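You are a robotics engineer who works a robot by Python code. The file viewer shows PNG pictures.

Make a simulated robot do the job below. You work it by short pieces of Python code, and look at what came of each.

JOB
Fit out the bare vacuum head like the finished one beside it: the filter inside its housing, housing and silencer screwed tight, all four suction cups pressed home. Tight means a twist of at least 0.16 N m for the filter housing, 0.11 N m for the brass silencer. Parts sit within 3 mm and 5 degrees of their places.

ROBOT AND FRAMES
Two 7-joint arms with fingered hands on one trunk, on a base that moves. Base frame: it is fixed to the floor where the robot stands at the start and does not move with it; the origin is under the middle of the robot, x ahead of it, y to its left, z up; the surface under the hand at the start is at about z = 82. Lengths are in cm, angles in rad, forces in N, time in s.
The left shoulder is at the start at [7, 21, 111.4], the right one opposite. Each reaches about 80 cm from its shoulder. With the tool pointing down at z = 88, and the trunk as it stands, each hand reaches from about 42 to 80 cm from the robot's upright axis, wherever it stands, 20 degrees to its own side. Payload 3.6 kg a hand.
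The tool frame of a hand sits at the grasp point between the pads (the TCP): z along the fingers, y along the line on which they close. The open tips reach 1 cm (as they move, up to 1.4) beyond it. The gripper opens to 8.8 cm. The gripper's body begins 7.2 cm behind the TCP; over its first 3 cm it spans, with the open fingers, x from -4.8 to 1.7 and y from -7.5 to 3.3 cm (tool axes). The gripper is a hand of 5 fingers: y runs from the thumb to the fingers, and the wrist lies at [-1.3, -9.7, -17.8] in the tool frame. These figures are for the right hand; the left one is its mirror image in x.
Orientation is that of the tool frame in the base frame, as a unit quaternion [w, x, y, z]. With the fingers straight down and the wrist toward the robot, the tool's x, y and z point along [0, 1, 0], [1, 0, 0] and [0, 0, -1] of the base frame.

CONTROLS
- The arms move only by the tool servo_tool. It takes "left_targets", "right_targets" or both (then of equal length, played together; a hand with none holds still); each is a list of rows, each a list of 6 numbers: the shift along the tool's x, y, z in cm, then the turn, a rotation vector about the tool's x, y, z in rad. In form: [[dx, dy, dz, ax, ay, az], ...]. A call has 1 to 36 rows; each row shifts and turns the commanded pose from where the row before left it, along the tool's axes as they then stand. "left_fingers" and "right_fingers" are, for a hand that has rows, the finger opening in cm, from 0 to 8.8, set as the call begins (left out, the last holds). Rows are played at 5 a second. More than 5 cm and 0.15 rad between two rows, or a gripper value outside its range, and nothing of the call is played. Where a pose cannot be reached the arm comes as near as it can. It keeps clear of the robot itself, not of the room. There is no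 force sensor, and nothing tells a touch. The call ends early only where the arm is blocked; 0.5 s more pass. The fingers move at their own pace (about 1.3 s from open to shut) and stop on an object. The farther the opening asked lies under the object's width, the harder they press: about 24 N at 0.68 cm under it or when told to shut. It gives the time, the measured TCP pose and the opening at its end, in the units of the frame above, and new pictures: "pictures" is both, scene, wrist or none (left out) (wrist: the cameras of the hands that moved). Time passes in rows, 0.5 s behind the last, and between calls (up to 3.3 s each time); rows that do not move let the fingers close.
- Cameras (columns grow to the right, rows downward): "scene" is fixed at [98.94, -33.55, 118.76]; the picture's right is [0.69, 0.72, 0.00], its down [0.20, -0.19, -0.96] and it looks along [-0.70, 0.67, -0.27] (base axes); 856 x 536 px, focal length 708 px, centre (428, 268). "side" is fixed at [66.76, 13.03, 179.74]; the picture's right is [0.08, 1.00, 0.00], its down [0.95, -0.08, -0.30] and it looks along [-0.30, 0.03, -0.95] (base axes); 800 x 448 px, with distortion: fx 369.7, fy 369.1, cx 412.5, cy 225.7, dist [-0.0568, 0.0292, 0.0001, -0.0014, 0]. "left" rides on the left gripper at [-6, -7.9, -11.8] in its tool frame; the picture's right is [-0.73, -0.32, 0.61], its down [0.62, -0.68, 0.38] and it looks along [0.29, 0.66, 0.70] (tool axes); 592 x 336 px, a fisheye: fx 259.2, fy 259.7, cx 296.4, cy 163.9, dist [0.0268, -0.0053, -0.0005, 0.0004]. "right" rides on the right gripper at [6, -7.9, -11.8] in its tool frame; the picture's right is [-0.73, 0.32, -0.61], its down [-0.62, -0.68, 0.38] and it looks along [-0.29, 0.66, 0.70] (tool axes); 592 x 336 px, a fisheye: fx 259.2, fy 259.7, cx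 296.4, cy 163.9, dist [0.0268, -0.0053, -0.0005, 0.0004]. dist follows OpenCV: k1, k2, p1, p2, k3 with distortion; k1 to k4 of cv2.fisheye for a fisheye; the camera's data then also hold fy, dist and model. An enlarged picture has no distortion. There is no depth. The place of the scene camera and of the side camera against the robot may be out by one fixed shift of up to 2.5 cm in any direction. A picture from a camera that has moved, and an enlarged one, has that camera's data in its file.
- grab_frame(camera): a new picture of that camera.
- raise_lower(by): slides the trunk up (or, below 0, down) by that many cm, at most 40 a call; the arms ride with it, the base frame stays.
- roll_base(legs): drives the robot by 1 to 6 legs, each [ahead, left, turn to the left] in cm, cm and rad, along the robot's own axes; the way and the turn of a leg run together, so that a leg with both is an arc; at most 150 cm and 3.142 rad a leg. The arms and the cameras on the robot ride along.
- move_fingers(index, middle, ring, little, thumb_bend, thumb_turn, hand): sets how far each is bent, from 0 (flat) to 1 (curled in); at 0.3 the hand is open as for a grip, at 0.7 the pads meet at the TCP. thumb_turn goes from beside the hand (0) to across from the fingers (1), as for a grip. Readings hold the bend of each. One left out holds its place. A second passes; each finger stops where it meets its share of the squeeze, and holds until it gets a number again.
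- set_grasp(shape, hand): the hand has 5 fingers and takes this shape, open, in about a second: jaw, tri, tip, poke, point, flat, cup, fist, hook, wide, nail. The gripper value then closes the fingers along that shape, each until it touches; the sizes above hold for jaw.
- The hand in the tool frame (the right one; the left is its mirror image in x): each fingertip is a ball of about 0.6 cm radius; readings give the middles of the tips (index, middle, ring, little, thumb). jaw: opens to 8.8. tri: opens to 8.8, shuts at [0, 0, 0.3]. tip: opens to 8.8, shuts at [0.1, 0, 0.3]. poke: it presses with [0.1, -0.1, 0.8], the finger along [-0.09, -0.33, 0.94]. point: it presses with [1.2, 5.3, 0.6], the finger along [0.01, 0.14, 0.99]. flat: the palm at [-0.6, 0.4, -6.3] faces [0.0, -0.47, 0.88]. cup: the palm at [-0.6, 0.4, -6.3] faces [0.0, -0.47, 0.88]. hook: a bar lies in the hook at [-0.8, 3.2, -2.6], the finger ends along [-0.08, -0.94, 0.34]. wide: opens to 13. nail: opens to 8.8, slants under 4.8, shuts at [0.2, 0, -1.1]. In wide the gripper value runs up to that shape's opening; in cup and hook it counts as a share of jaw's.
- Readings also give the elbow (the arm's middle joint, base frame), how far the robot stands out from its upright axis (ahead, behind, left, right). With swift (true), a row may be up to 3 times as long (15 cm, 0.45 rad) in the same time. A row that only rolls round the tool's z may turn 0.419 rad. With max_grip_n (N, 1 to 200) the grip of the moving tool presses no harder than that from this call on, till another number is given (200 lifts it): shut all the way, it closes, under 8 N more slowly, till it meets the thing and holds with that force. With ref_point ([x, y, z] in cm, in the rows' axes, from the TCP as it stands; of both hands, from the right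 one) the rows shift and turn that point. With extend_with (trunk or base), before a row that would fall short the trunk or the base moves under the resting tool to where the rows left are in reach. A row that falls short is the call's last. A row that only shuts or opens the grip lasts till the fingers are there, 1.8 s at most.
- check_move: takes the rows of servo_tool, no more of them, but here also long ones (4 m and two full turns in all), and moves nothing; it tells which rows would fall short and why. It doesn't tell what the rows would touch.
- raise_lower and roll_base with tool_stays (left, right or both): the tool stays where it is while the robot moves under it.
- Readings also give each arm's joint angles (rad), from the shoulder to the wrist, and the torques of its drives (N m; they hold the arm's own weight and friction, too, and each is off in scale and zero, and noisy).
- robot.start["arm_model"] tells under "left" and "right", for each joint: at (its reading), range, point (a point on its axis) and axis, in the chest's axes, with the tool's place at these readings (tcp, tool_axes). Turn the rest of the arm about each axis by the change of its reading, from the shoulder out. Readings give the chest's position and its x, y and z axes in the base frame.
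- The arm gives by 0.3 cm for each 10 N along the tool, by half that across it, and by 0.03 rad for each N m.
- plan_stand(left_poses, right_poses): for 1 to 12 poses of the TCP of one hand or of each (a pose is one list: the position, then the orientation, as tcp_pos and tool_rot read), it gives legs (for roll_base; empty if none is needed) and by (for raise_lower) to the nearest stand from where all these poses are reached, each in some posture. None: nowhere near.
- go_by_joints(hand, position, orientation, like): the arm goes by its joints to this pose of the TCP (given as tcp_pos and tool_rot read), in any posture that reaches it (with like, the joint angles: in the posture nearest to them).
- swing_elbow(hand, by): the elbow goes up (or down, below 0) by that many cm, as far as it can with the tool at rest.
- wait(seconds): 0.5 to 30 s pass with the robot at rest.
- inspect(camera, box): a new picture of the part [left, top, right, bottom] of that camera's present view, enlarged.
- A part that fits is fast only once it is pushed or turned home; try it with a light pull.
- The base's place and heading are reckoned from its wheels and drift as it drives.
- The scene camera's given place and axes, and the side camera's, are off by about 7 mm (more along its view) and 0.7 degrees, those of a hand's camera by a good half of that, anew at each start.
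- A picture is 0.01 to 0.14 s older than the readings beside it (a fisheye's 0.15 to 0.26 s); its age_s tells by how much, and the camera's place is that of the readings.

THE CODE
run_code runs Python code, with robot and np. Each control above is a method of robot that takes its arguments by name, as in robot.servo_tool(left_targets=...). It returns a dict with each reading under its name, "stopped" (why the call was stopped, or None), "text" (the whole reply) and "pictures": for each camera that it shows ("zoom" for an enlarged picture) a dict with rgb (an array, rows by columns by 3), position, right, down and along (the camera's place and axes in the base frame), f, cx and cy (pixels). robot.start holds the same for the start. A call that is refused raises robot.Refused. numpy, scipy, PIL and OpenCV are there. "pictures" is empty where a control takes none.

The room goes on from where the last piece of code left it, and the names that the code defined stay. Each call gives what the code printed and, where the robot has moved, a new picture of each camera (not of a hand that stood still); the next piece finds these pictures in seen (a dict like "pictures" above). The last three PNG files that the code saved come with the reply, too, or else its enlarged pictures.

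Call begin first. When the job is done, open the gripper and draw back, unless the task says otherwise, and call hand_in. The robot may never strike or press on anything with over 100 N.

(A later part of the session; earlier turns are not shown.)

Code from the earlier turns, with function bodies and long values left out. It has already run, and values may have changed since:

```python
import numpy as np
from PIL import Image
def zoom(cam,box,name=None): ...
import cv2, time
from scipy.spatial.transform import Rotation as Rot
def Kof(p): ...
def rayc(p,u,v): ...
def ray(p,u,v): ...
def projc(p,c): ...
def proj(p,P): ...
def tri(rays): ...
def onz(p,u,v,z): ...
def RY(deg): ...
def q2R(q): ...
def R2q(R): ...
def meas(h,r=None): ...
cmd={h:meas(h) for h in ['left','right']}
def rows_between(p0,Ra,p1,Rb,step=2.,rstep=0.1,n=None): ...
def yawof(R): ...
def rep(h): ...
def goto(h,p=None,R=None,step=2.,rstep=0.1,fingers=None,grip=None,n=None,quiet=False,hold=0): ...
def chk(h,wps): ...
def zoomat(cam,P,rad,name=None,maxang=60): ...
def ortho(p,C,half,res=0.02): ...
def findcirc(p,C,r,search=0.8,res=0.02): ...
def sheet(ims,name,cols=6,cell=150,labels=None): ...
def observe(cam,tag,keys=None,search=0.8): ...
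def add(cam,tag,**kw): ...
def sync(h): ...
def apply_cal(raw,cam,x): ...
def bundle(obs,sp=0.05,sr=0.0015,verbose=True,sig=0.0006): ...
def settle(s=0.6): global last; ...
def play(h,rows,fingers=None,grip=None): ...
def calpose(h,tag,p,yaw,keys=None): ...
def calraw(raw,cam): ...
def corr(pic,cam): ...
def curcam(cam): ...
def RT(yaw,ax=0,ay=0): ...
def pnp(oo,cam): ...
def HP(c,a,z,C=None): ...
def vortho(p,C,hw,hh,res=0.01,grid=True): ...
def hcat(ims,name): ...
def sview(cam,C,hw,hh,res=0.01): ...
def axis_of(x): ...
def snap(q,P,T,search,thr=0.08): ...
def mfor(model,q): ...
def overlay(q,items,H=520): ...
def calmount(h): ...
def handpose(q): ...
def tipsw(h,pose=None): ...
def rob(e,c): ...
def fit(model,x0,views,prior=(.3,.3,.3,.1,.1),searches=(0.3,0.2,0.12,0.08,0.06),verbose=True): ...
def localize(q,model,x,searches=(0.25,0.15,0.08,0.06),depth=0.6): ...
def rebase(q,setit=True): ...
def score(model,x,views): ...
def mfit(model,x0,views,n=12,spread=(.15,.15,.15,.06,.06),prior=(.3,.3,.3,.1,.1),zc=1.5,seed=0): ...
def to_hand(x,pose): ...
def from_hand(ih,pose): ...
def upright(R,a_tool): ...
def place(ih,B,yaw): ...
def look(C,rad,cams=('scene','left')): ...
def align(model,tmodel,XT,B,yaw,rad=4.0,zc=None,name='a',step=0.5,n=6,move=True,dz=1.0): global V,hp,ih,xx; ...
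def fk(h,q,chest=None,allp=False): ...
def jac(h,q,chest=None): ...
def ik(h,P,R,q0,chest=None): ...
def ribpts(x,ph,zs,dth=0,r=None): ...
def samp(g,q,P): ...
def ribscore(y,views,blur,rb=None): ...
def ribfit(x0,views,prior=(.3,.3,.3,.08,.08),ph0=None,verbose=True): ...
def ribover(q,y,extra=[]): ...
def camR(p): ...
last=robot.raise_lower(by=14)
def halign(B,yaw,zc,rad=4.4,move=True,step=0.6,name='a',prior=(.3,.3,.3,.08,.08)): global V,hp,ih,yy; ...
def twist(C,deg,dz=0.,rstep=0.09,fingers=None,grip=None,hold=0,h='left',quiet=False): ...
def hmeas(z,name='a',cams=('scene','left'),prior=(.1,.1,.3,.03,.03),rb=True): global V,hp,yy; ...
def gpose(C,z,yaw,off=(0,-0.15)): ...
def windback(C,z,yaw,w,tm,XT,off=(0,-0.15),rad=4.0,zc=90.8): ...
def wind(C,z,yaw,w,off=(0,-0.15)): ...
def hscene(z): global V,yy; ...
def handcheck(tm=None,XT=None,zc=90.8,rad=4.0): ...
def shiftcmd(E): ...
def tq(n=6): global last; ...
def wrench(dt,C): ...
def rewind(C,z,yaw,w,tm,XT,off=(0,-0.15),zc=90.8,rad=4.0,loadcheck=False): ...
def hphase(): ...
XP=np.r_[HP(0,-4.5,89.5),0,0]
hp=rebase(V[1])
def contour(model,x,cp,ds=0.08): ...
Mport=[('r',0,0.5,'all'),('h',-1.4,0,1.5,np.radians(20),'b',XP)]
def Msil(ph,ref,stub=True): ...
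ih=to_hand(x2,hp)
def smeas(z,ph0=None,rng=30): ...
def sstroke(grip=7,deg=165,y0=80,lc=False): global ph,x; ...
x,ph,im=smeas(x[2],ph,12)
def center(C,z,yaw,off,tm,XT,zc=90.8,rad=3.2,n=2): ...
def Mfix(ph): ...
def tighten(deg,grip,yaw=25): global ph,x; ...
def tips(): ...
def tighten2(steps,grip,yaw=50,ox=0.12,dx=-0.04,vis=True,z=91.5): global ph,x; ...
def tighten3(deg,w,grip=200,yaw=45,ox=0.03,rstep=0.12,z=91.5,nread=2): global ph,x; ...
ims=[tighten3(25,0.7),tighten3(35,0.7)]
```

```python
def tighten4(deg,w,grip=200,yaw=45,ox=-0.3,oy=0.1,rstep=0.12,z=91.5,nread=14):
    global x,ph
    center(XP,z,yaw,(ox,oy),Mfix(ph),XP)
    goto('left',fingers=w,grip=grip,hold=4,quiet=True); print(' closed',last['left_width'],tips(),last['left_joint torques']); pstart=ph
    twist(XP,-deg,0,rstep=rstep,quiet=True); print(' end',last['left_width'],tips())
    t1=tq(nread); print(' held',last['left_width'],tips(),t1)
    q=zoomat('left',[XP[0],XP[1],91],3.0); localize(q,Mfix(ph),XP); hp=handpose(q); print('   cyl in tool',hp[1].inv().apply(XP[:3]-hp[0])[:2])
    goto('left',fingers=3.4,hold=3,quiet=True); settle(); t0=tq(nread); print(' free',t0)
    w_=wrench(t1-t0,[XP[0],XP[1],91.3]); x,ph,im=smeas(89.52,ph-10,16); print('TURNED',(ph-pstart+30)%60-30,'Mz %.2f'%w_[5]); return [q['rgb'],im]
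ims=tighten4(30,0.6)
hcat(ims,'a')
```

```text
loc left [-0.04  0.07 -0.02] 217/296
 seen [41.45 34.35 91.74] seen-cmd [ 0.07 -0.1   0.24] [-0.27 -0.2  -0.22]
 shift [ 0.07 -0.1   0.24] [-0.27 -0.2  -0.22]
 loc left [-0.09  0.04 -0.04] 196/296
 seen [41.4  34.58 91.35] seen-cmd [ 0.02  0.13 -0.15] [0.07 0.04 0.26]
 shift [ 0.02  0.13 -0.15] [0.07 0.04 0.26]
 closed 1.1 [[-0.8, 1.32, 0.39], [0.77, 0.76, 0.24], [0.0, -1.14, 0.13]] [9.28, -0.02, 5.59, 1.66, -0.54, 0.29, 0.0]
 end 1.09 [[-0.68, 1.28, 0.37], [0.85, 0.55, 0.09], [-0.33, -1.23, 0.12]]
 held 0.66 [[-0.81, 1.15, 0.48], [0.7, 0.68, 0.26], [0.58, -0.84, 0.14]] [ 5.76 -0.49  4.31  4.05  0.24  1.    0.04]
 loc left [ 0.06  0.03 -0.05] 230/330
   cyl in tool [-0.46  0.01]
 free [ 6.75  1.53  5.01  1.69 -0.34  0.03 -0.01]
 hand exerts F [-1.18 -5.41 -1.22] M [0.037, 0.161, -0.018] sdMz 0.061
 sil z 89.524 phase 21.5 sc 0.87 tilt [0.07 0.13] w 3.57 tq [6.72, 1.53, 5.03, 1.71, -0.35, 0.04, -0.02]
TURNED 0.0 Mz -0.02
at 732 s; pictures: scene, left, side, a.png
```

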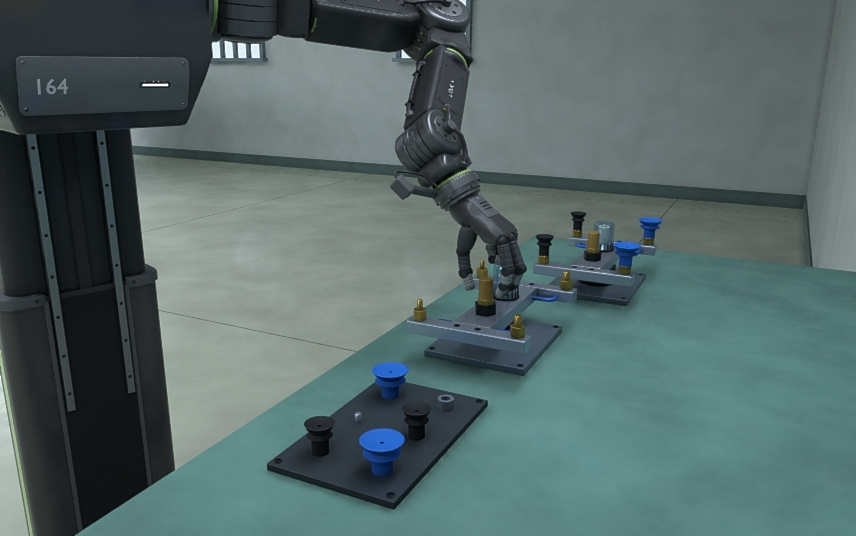

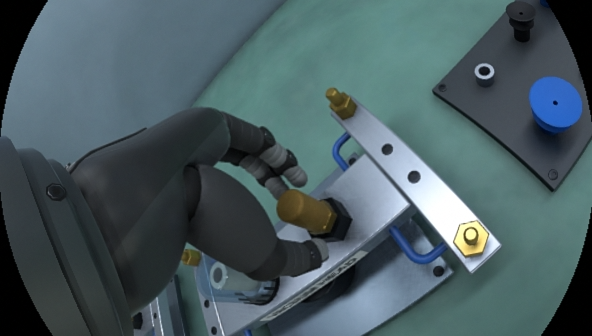

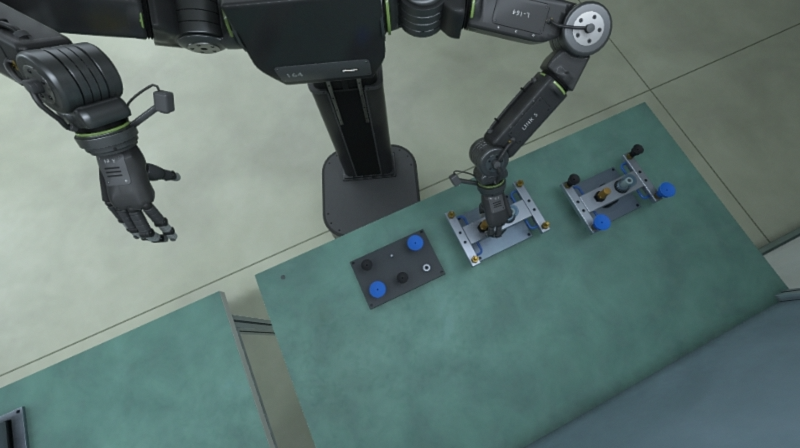

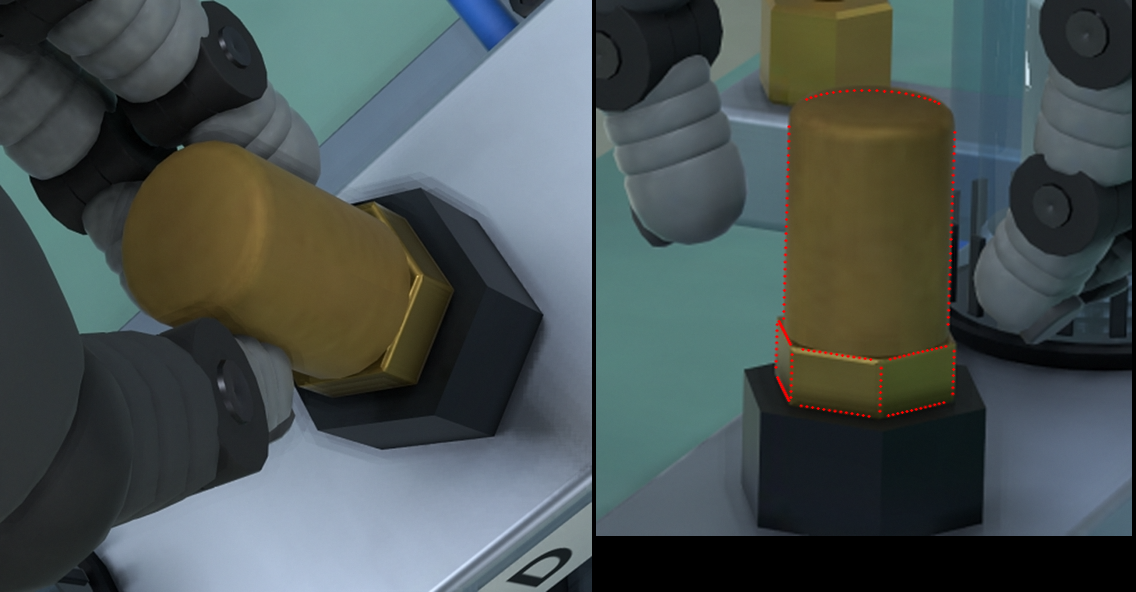

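```python
import io,contextlib
def trial(deg,w=0.6,ox=-0.08,oy=0.08,yaw_end=25,rstep=0.145):
    global x,ph
    with contextlib.redirect_stdout(io.StringIO()):
        center(XP,91.5,yaw_end+deg,(ox,oy),Mfix(ph),XP)
        goto('left',fingers=w,grip=200,hold=3,quiet=True); pstart=ph
        if deg: twist(XP,-deg,0,rstep=rstep,quiet=True)
        else: settle(0.5)
        t1=np.array(last['left_joint torques']); tp=tips()
        goto('left',fingers=3.4,hold=3,quiet=True); settle(); t0=tq(6)
        w_=wrench(t1-t0,[XP[0],XP[1],91.3]); x,ph,im=smeas(89.52,ph-4,8)
    print(deg,'phase',ph,'F',w_[:3],'M',w_[3:],tp); return w_,t1-t0
TR=[trial(40) for i in range(5)]
print('mean',np.mean([t[0] for t in TR],0),np.std([t[0][5] for t in TR])/2)
```

```text
40 phase 21.5 F [ 2.57 -1.17  1.21] M [-0.44 -0.28 -0.45] [[-0.58, 1.32, 0.33], [0.7, 0.9, 0.23], [-0.64, -1.15, 0.16]]
40 phase 21.5 F [ 3.13 -6.45  2.07] M [-0.46  0.31 -0.33] [[-0.77, 1.24, 0.38], [0.77, 0.54, 0.12], [0.48, -0.93, 0.1]]
40 phase 21.5 F [ 1.11 -2.53  4.8 ] M [-0.61 -0.26 -0.51] [[-0.77, 1.13, 0.36], [0.95, 0.85, 0.25], [-0.73, -1.09, 0.08]]
40 phase 21.5 F [ 5.83 -3.3  -0.12] M [-0.39 -0.02 -0.32] [[-0.87, 1.2, 0.36], [0.86, 0.62, 0.05], [-0.25, -1.24, 0.17]]
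40 phase 21.5 F [ 2.16 -2.41 -0.8 ] M [-0.42 -0.01 -0.39] [[-0.68, 1.14, 0.43], [0.87, 0.78, 0.28], [-0.6, -1.1, 0.25]]
mean [ 2.96 -3.17  1.43 -0.46 -0.05 -0.4 ] 0.03590244508381877
at 797 s; pictures: scene, left, side, 1130_zoom.png, 1133_zoom.png, 1145_zoom.png
```

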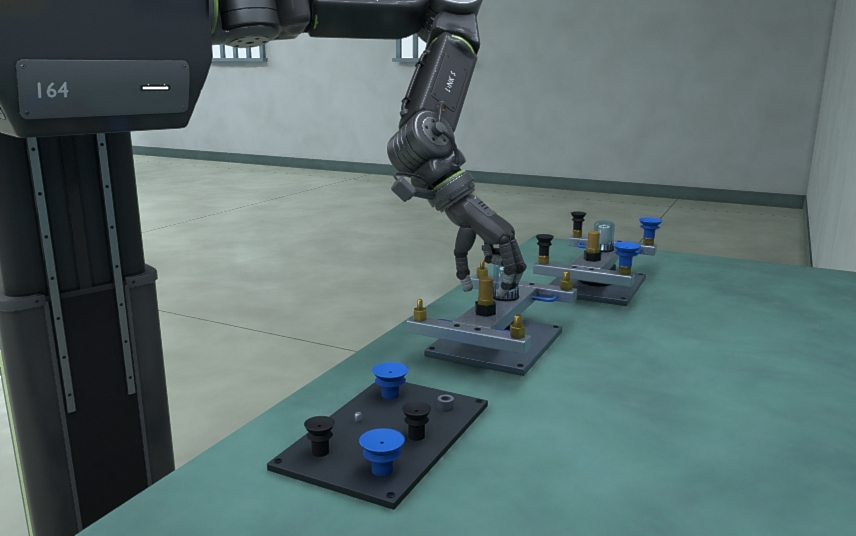

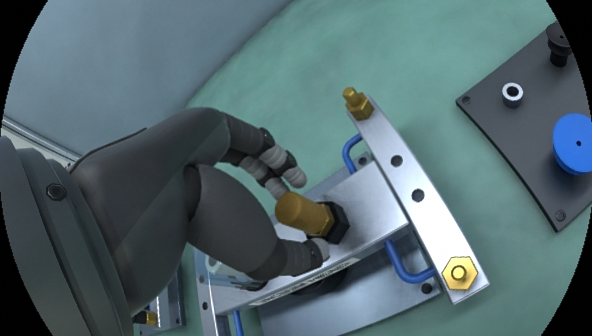

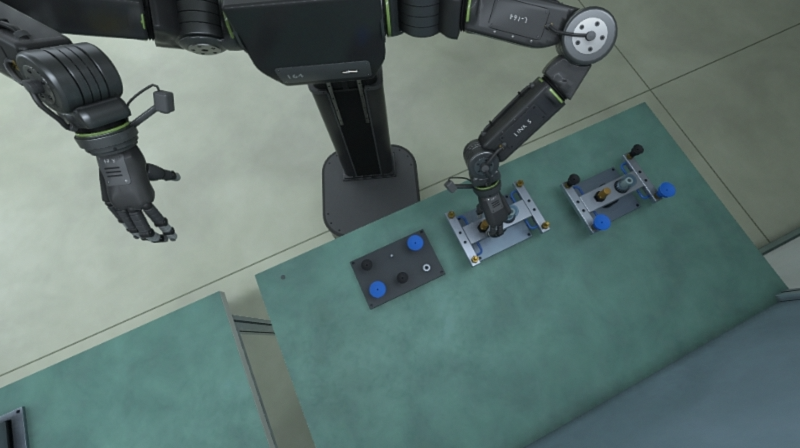

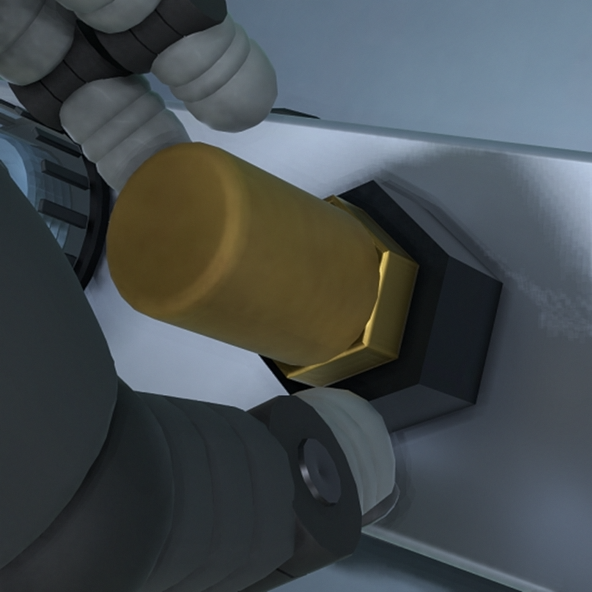

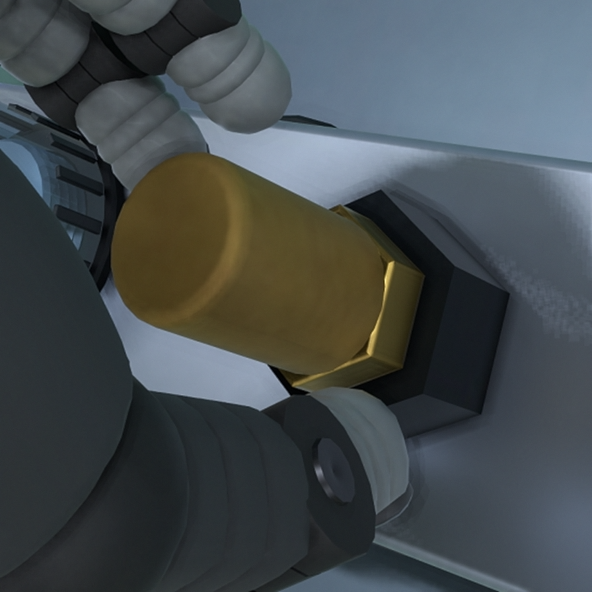

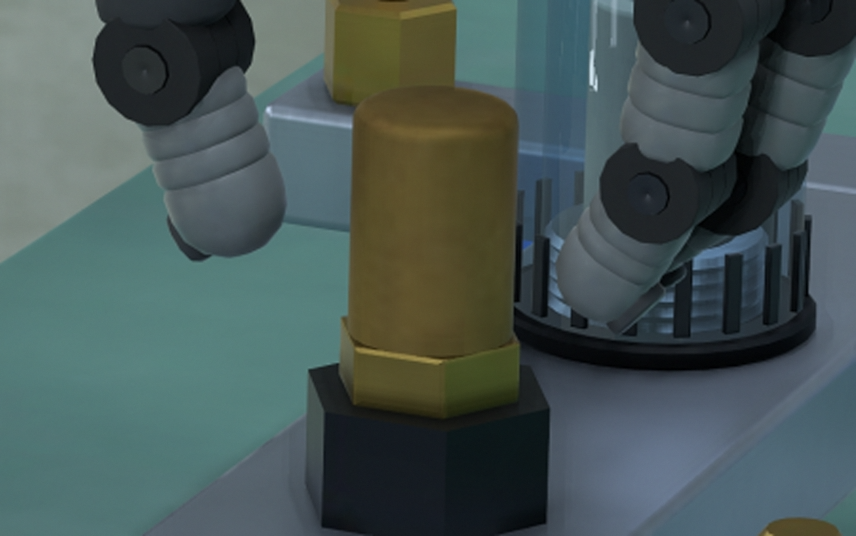

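```python
CT=[trial(40,w=3.4) for i in range(4)]
print('control',np.mean([t[0] for t in CT],0),np.std([t[0][5] for t in CT])/np.sqrt(3))
print('net',np.mean([t[0] for t in TR],0)-np.mean([t[0] for t in CT],0))
Image.fromarray(smeas(89.52,ph,6)[2]).save('a.png')
```

```text
40 phase 21.5 F [-1.04  1.62  1.34] M [-0.36 -0.1  -0.25] [[-0.69, 2.29, 0.28], [0.64, 2.3, 0.26], [0.04, -2.5, 0.23]]
40 phase 21.5 F [-0.76  2.35  0.88] M [-0.48 -0.13 -0.25] [[-0.69, 2.29, 0.28], [0.64, 2.3, 0.26], [0.04, -2.5, 0.23]]
40 phase 22.0 F [-1.25  2.27  2.01] M [-0.53 -0.06 -0.26] [[-0.69, 2.29, 0.28], [0.64, 2.3, 0.26], [0.04, -2.5, 0.23]]
40 phase 21.5 F [-0.73  2.56  1.41] M [-0.51  0.03 -0.31] [[-0.69, 2.29, 0.28], [0.64, 2.3, 0.26], [0.04, -2.5, 0.23]]
control [-0.94  2.2   1.41 -0.47 -0.06 -0.27] 0.015281462899145202
net [ 3.9  -5.37  0.02  0.    0.01 -0.13]
 sil z 89.522 phase 21.5 sc 0.86 tilt [0.02 0.18] w 3.53 tq [7.86, -2.44, 4.48, 1.14, -0.37, -0.16, -0.01]
at 838 s; pictures: scene, side, a.png
```

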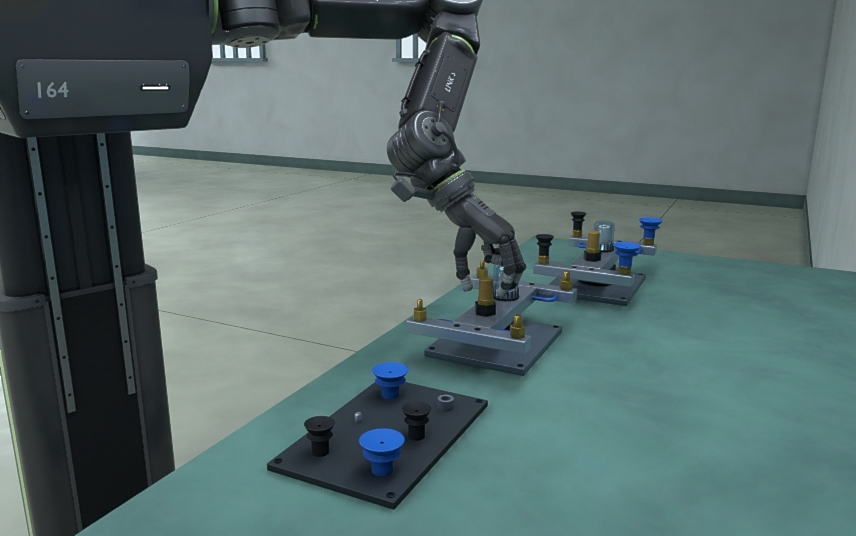

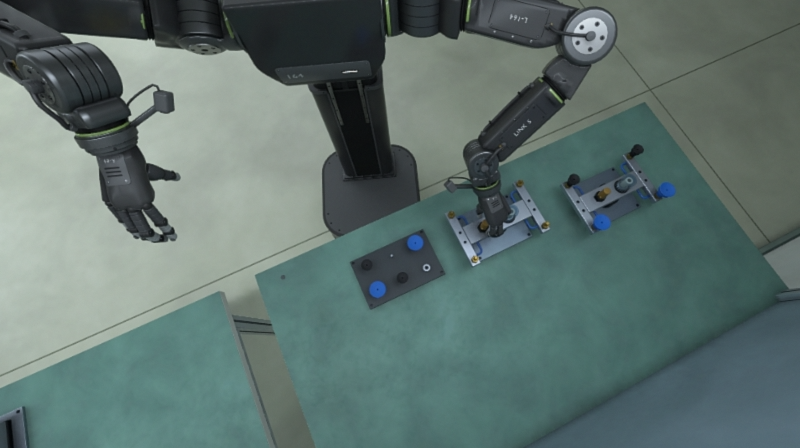

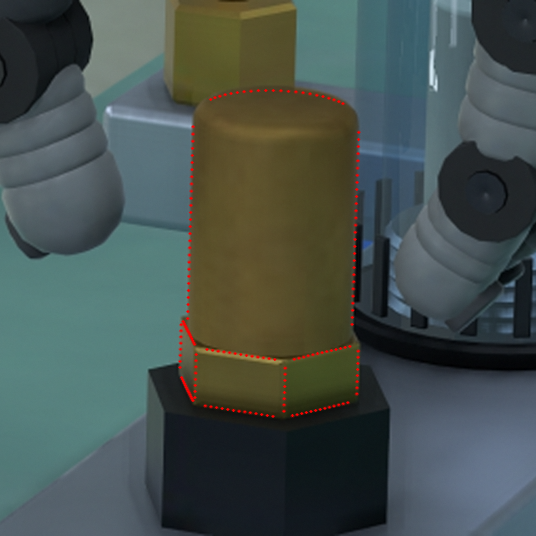

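```python
TR2=[trial(40,w=0.35,ox=0.02,oy=0.12) for i in range(3)]
print('net',[round(t[0][5]+0.27,2) for t in TR2])
Image.fromarray(smeas(89.52,ph,6)[2]).save('a.png')
```

```text
40 phase 21.5 F [ 7.4  -7.58  0.3 ] M [-0.22 -0.02 -0.15] [[-0.22, 1.35, 0.2], [0.8, 0.33, 0.05], [-0.85, -1.01, 0.04]]
40 phase 21.5 F [-3.48 -0.35  2.08] M [-0.22 -0.2  -0.24] [[-0.84, 0.78, 0.27], [0.79, 1.07, 0.36], [-0.63, -0.98, 0.29]]
40 phase 21.5 F [ 4.84 -3.46  4.  ] M [-0.72 -0.11 -0.58] [[-1.01, 1.35, 0.54], [0.9, 0.59, 0.28], [-0.8, -1.02, 0.25]]
net [np.float64(0.12), np.float64(0.03), np.float64(-0.31)]
 sil z 89.523 phase 21.5 sc 0.86 tilt [0.06 0.14] w 3.49 tq [7.81, -2.42, 4.54, 1.31, -0.35, -0.15, -0.01]
at 878 s; pictures: scene, side, a.png
```

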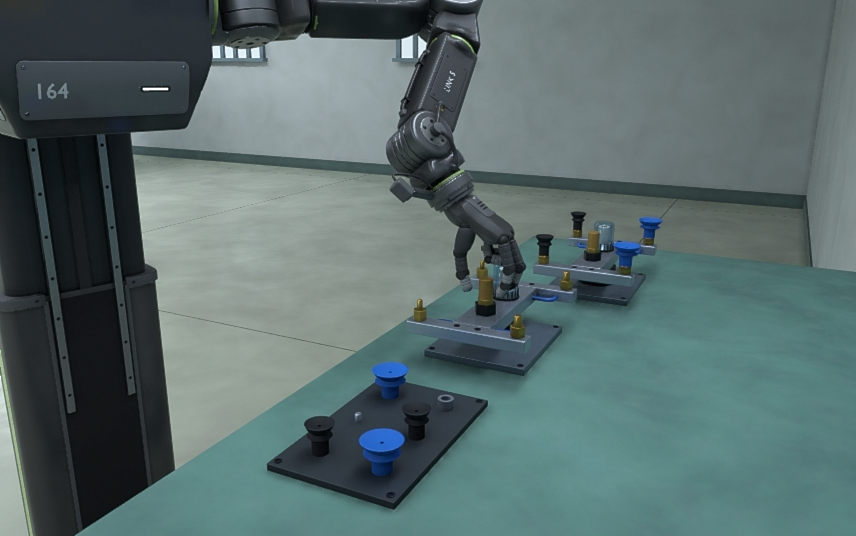

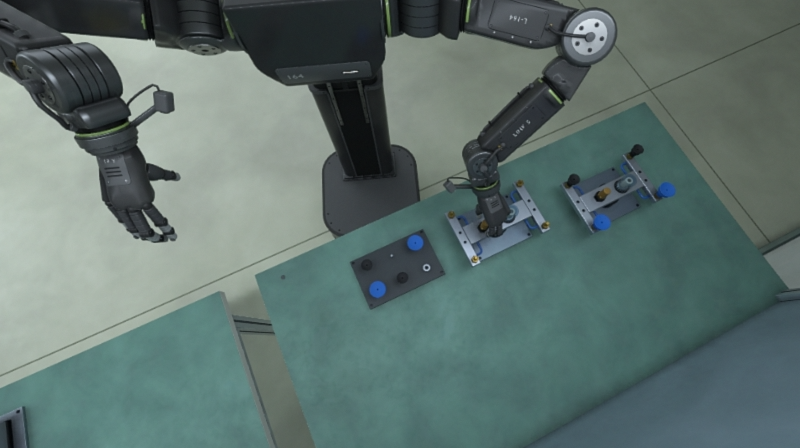

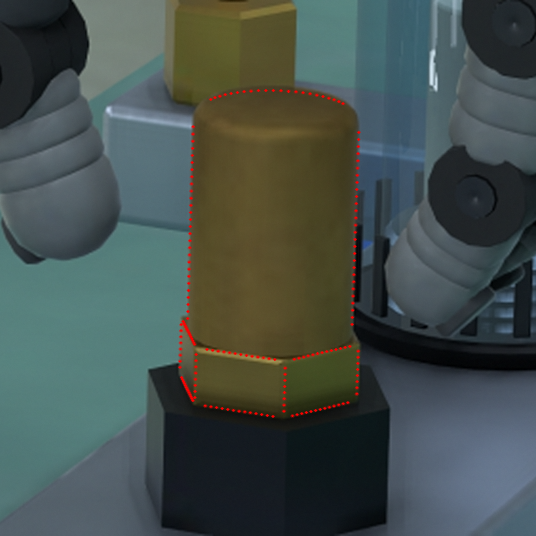

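```python
goto('left',cmd['left'][0]+[0,0,8],step=1.5,quiet=True)
goto('left',[64,22,102],RY(5),step=2); settle()
NIP={'NR':(-6.6,-10.5,.35),'FR':(6.6,-10.5,.5),'NL':(-6.6,10.5,.35),'FL':(6.6,10.5,.5)}
XN={};MN={};ims=[]
def Mnip(r,ph,ref,R=0.9): return [('s',0.15,1.1,r),('r',1.3,r*0.66,'back'),('h',-1.4,-0.06,R,np.radians(ph),'bv',ref)]
for k,(c,a,r_) in NIP.items():
    X=np.r_[HP(c,a,89.5),0,0]; V=look(X[:3],1.9,('scene','side'))
    b=max((score(Mnip(r_,ph_,X,R)[2:],X,V),ph_,R) for ph_ in range(0,60,2) for R in (.86,.9,.94))
    MN[k]=Mnip(r_,b[1],X,b[2]); xx=fit(MN[k],X,V,prior=(.2,.2,.2,.001,.001),searches=(.12,.08,.06)); print(k,b,X[:3],xx[:3]-X[:3]); XN[k]=X
    ims.append(np.vstack([cv2.resize(overlay(q,[(MN[k],X)]),(300,300),interpolation=cv2.INTER_AREA) for q in V]))
hcat(ims,'a')
def Mcup(kind):
    R1,R2,R3={'black':(1.5,1.27,0.85),'blue':(2.1,1.78,1.0)}[kind]
    return [('r',3.2,R1,'all'),('r',2.9,0.19,'all'),('r',1.9,R2,(-100,100)),('s',0.05,1.0,R3),('r',0.0,R3,'front')]
CUP={'blueA':(-4.5,-22,'blue'),'blueB':(2.5,-36,'blue'),'blackA':(-4.5,-36,'black'),'blackB':(2.5,-29,'black')}
XC={};ims=[]
for k,(c,a,kind) in CUP.items():
    X=np.r_[HP(c,a,82.9),0,0]; V=look(X[:3]+[0,0,1.7],2.9,('scene','side'))
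    XC[k]=fit({'*':Mcup(kind),'side':Mcup(kind)[:2]},X,V,prior=(.2,.2,.2,.01,.01),searches=(.12,.08,.06)); print(k,X[:3])
    ims.append(np.vstack([cv2.resize(overlay(q,[(Mcup(kind),XC[k])]),(340,340),interpolation=cv2.INTER_AREA) for q in V]))
hcat(ims,'b')
```

```text
left t 882.5 pos [ 64.29  21.9  102.04] err [ 0.29 -0.1   0.04] yaw 5.1 rerr(deg) [ 0.01 -0.16  0.11] w 3.49 stop None
 fit [37.51 26.42 89.52] tilt [-0.   -0.01] ['132/160', '75/160']
NR (np.float64(196.31274647085917), 20, 0.94) [37.5  26.42 89.5 ] [0.01 0.   0.02]
 fit [49.91 30.89 89.51] tilt [0. 0.] ['129/163', '5/163']
FR (np.float64(113.74281263646652), 20, 0.94) [49.91 30.91 89.5 ] [-0.   -0.02  0.01]
 fit [30.41 46.12 89.53] tilt [ 0. -0.] ['108/160', '9/144']
NL (np.float64(92.86344977584383), 20, 0.94) [30.36 46.17 89.5 ] [ 0.04 -0.05  0.03]
 fit [42.76 50.66 89.51] tilt [-0.  0.] ['135/163', '129/163']
FL (np.float64(188.93629623475383), 20, 0.94) [42.77 50.66 89.5 ] [-0.02  0.    0.01]
 fit [43.39 16.33 82.9 ] tilt [-0.11  0.01] ['306/311', '178/178']
blueA [43.38 16.32 82.9 ]
 fit [54.72  5.55 82.92] tilt [-0.11  0.06] ['311/311', '178/178']
blueB [54.73  5.53 82.9 ]
 fit [48.16  3.18 82.91] tilt [-0.25 -0.05] ['228/237', '105/131']
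blackA [48.14  3.15 82.9 ]
 fit [52.36 12.13 82.92] tilt [-0.2   0.01] ['231/237', '109/131']
blackB [52.35 12.11 82.9 ]
at 883 s; pictures: scene, left, side, a.png, b.png
```

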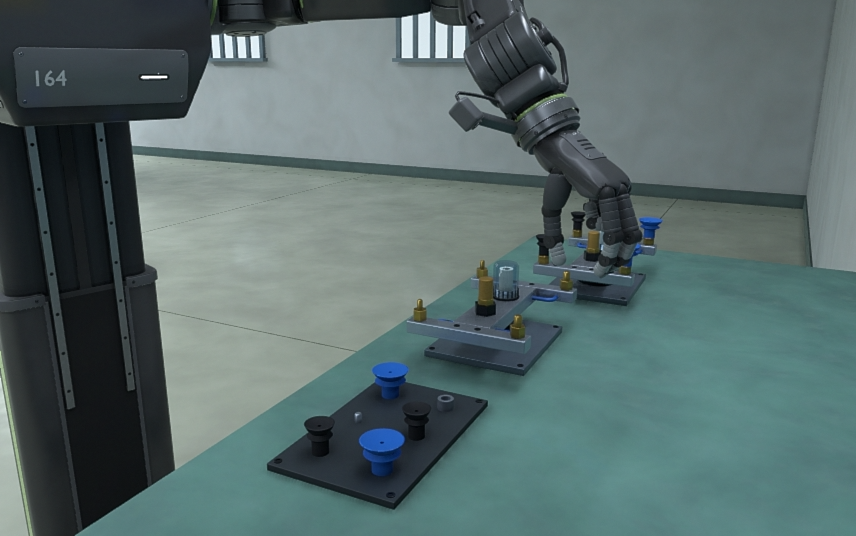

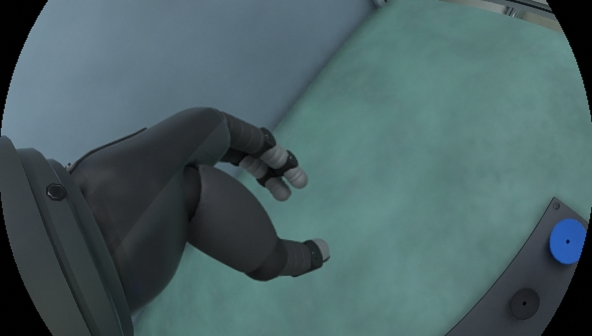

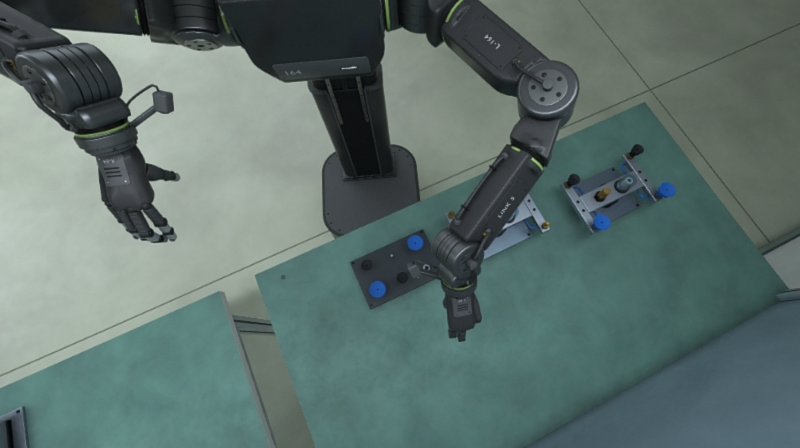

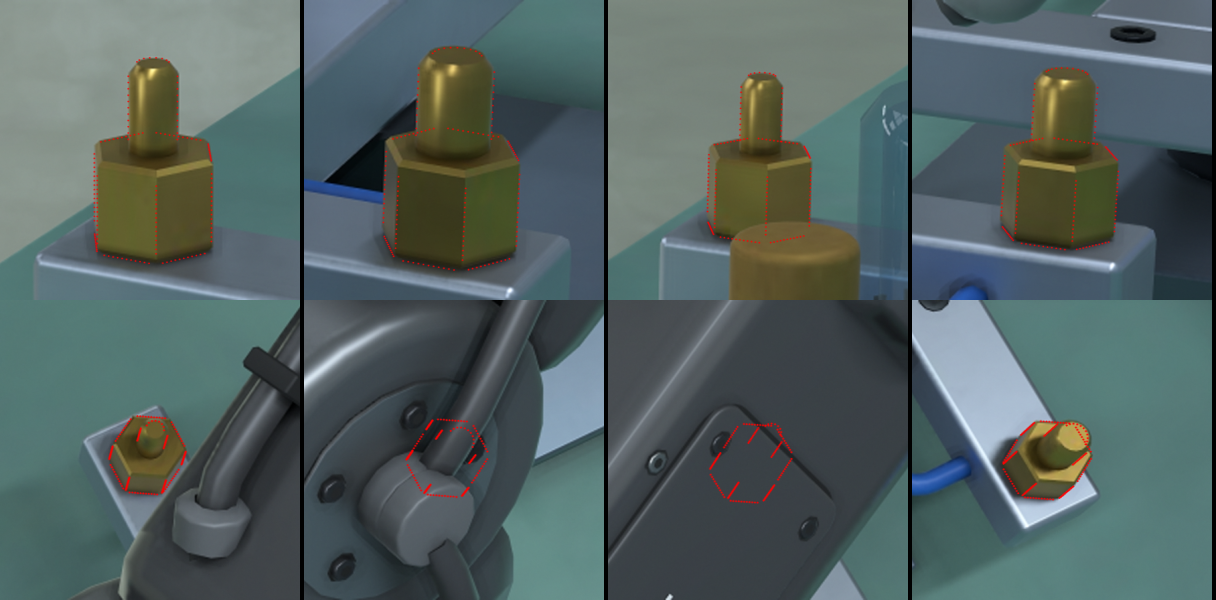

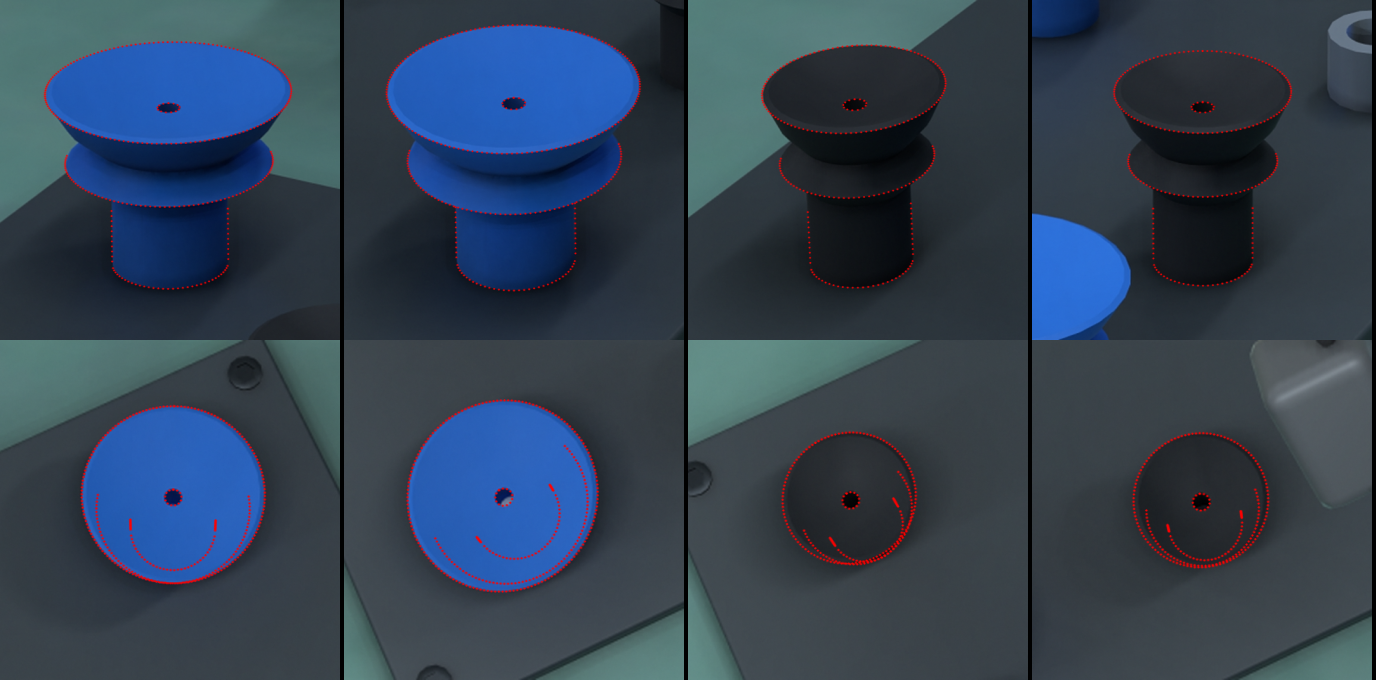

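```python
def McupV(kind):
    m=Mcup(kind); return {'*':m,'left':m[:3]+m[4:]}
def pickcup(k,yaw=5,zg=85.45,grip=7,oy=-0.1):
    global ih,V,hp,xx
    kind=CUP[k][2]; X=XC[k].copy(); X[3:]=0; w={'black':4.4,'blue':5.6}[kind]; M=McupV(kind)
    p,R=gpose(X,96,yaw,(0,oy)); goto('left',p,R,step=2,fingers=w,quiet=True)
    center(X,88.5,yaw,(0,oy),M,X,zc=85,rad=3.2,n=1)
    goto('left',*gpose(X,zg,yaw,(0,oy)),step=0.7,quiet=True)
    center(X,zg,yaw,(0,oy),M,X,zc=85,rad=3.2,n=2)
    goto('left',fingers=0,grip=grip,hold=5,quiet=True); settle(); print('closed',last['left_width'],tips())
    V=look(X[:3]+[0,0,2],3.4); x1=fit(M,X,V); a=[overlay(q,[(M,x1)]) for q in V]
    goto('left',cmd['left'][0]+[0,0,1.5],step=0.3,quiet=True)
    goto('left',cmd['left'][0]+[0,0,2.5],step=0.8,quiet=True); settle(); print('lifted',last['left_width'],tips())
    V=look(X[:3]+[0,0,6],3.4); hp=rebase(V[1]); xx=mfit(M,x1+[0,0,4,0,0],V,n=8); ih=to_hand(xx,hp); print(ih)
    hcat(a,'a'); hcat([overlay(q,[(M,xx)]) for q in V],'b')
pickcup('blackB')
```

```text
loc left [-0.13 -0.03  0.03] 181/215
 seen [52.51 12.03 88.53] seen-cmd [ 0.06 -0.11  0.03] [-0.07 -0.36  0.1 ]
 shift [ 0.06 -0.11  0.03] [-0.07 -0.36  0.1 ]
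 loc left [-0.05  0.03  0.07] 196/215
 seen [52.48 12.26 85.6 ] seen-cmd [0.02 0.13 0.15] [0.27 0.2  0.21]
 shift [0.02 0.13 0.15] [0.27 0.2  0.21]
 loc left [ 0.01  0.01 -0.03] 196/215
 seen [52.45 12.21 85.39] seen-cmd [-0.01  0.08 -0.06] [ 0.05  0.03 -0.2 ]
 shift [-0.01  0.08 -0.06] [ 0.05  0.03 -0.2 ]
closed 1.57 [[-0.64, 1.36, 0.37], [0.7, 1.43, 0.33], [-0.01, -1.66, 0.27]]
 fit [52.39 12.2  82.91] tilt [ 1.84 -0.25] ['146/237', '124/215']
lifted 1.57 [[-0.64, 1.36, 0.37], [0.7, 1.43, 0.33], [0.05, -1.6, 0.28]]
 seen [52.58 12.17 89.46] seen-cmd [0.12 0.04 0.01] [ 0.07 -0.03 -0.28]
  cand 213 [52.47 12.17 86.99] [ 1.5  -0.25]
  cand 213 [52.47 12.17 86.99] [ 1.47 -0.24]
  cand 213 [52.47 12.17 86.99] [ 1.5  -0.25]
 fit [52.47 12.17 86.99] tilt [ 1.52 -0.22] ['166/237', '47/215']
(array([ 0.  , -0.11,  2.47]), array([-0.  ,  0.03, -1.  ]))
at 899 s; pictures: scene, left, side, a.png, b.png
```

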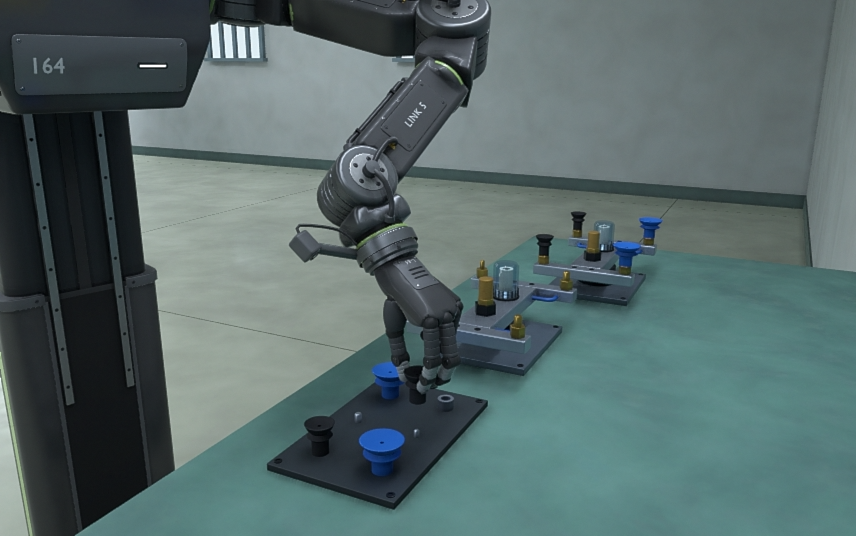

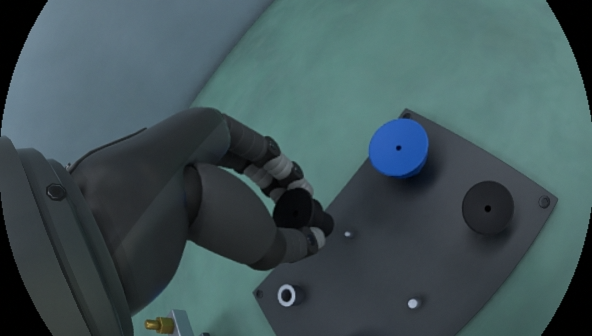

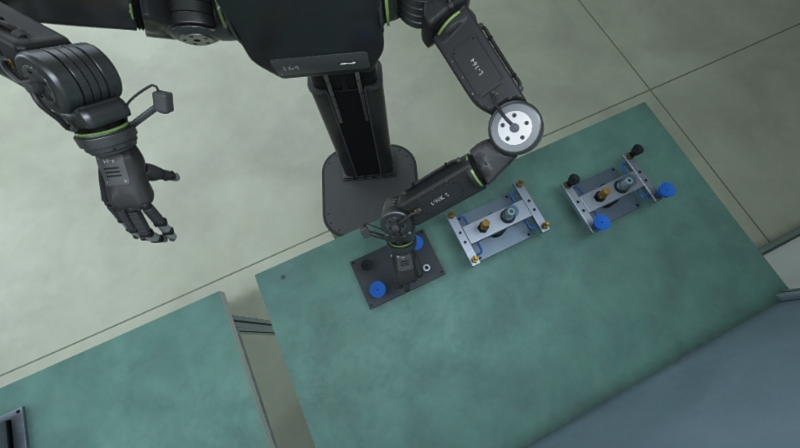

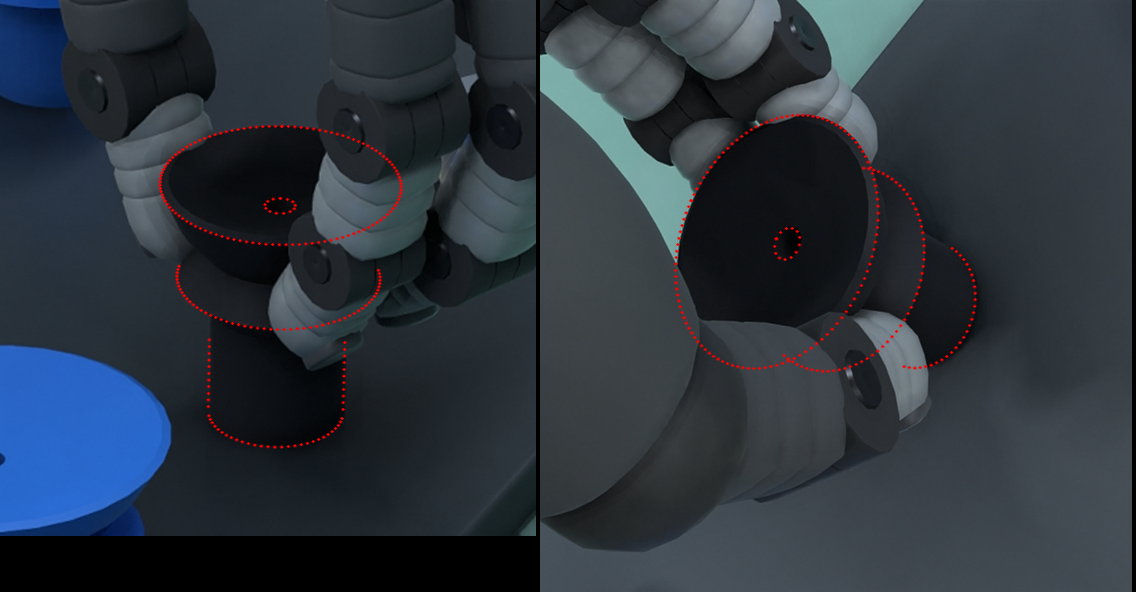

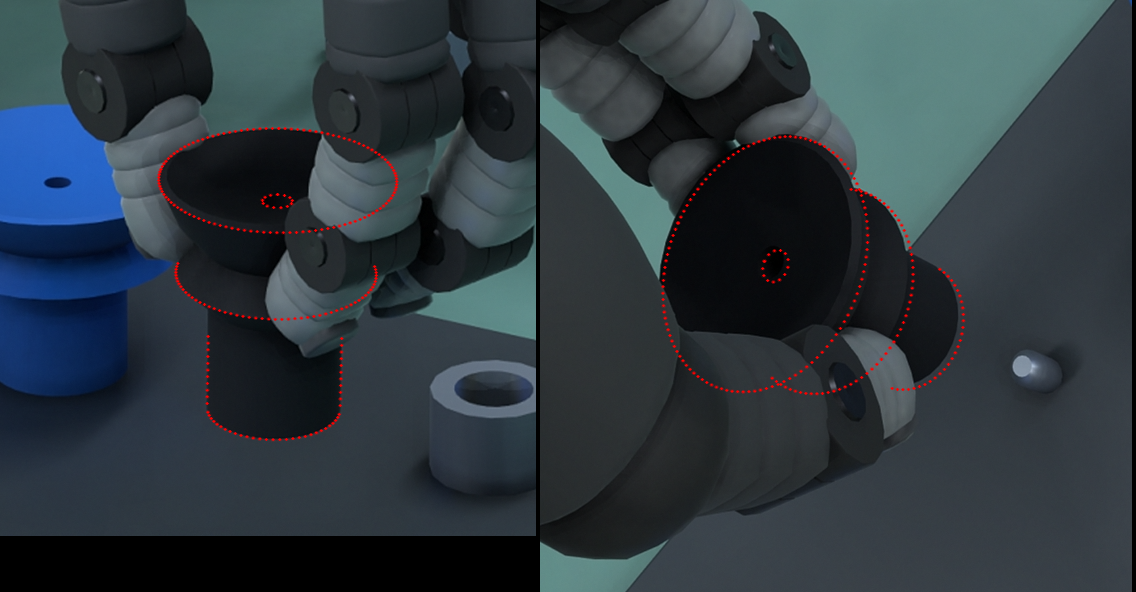

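```python
def cupto(k,kind,yaw=5):
    X=XN[k]; wps=[(np.r_[cmd['left'][0][:2],99.5],cmd['left'][1]),place(ih,[X[0],X[1],97],yaw),place(ih,[X[0],X[1],89.5],yaw)]
    t=chk('left',wps)['text'].split('\n')[0]; print(t)
    if 'every row' not in t: return False
    goto('left',*wps[0],step=1.5,quiet=True); goto('left',*wps[1],step=1.5,quiet=True)
    align(McupV(kind),MN[k],X,[X[0],X[1],91.7],yaw,zc=91.8,rad=4.3,step=0.9)
    return True
cupto('NL','black')
```

```text
every row is in reach
left t 908.9 pos [30.17 46.15 94.09] err [-0.24 -0.03 -0.09] yaw 5.5 rerr(deg) [-0.05  0.    0.51] w 1.55 stop None
 loc scene [ 0.01 -0.01 -0.01] 110/160
 loc left [-0.03  0.03 -0.07] 99/160
 seen [30.18 46.06 94.09] seen-cmd [-0.23 -0.12 -0.09] [-0.05 -0.01  0.48]
  cand 267 [30.17 46.33 91.56] [ 0.91 -3.54]
  cand 267 [30.17 46.33 91.56] [ 0.89 -3.55]
  cand 266 [30.17 46.33 91.56] [ 0.93 -3.54]
 fit [30.17 46.33 91.56] tilt [ 0.97 -3.52] ['161/237', '120/215']
 off [-0.19  0.17] z 91.56 ih [ 0.29 -0.05  2.53] [-3.91  2.17] 1.55 [[-0.65, 1.22, 0.46], [0.7, 1.43, 0.33]] [-0.01, -1.55, 0.29]
at 909 s; pictures: scene, left, side, a.png
```

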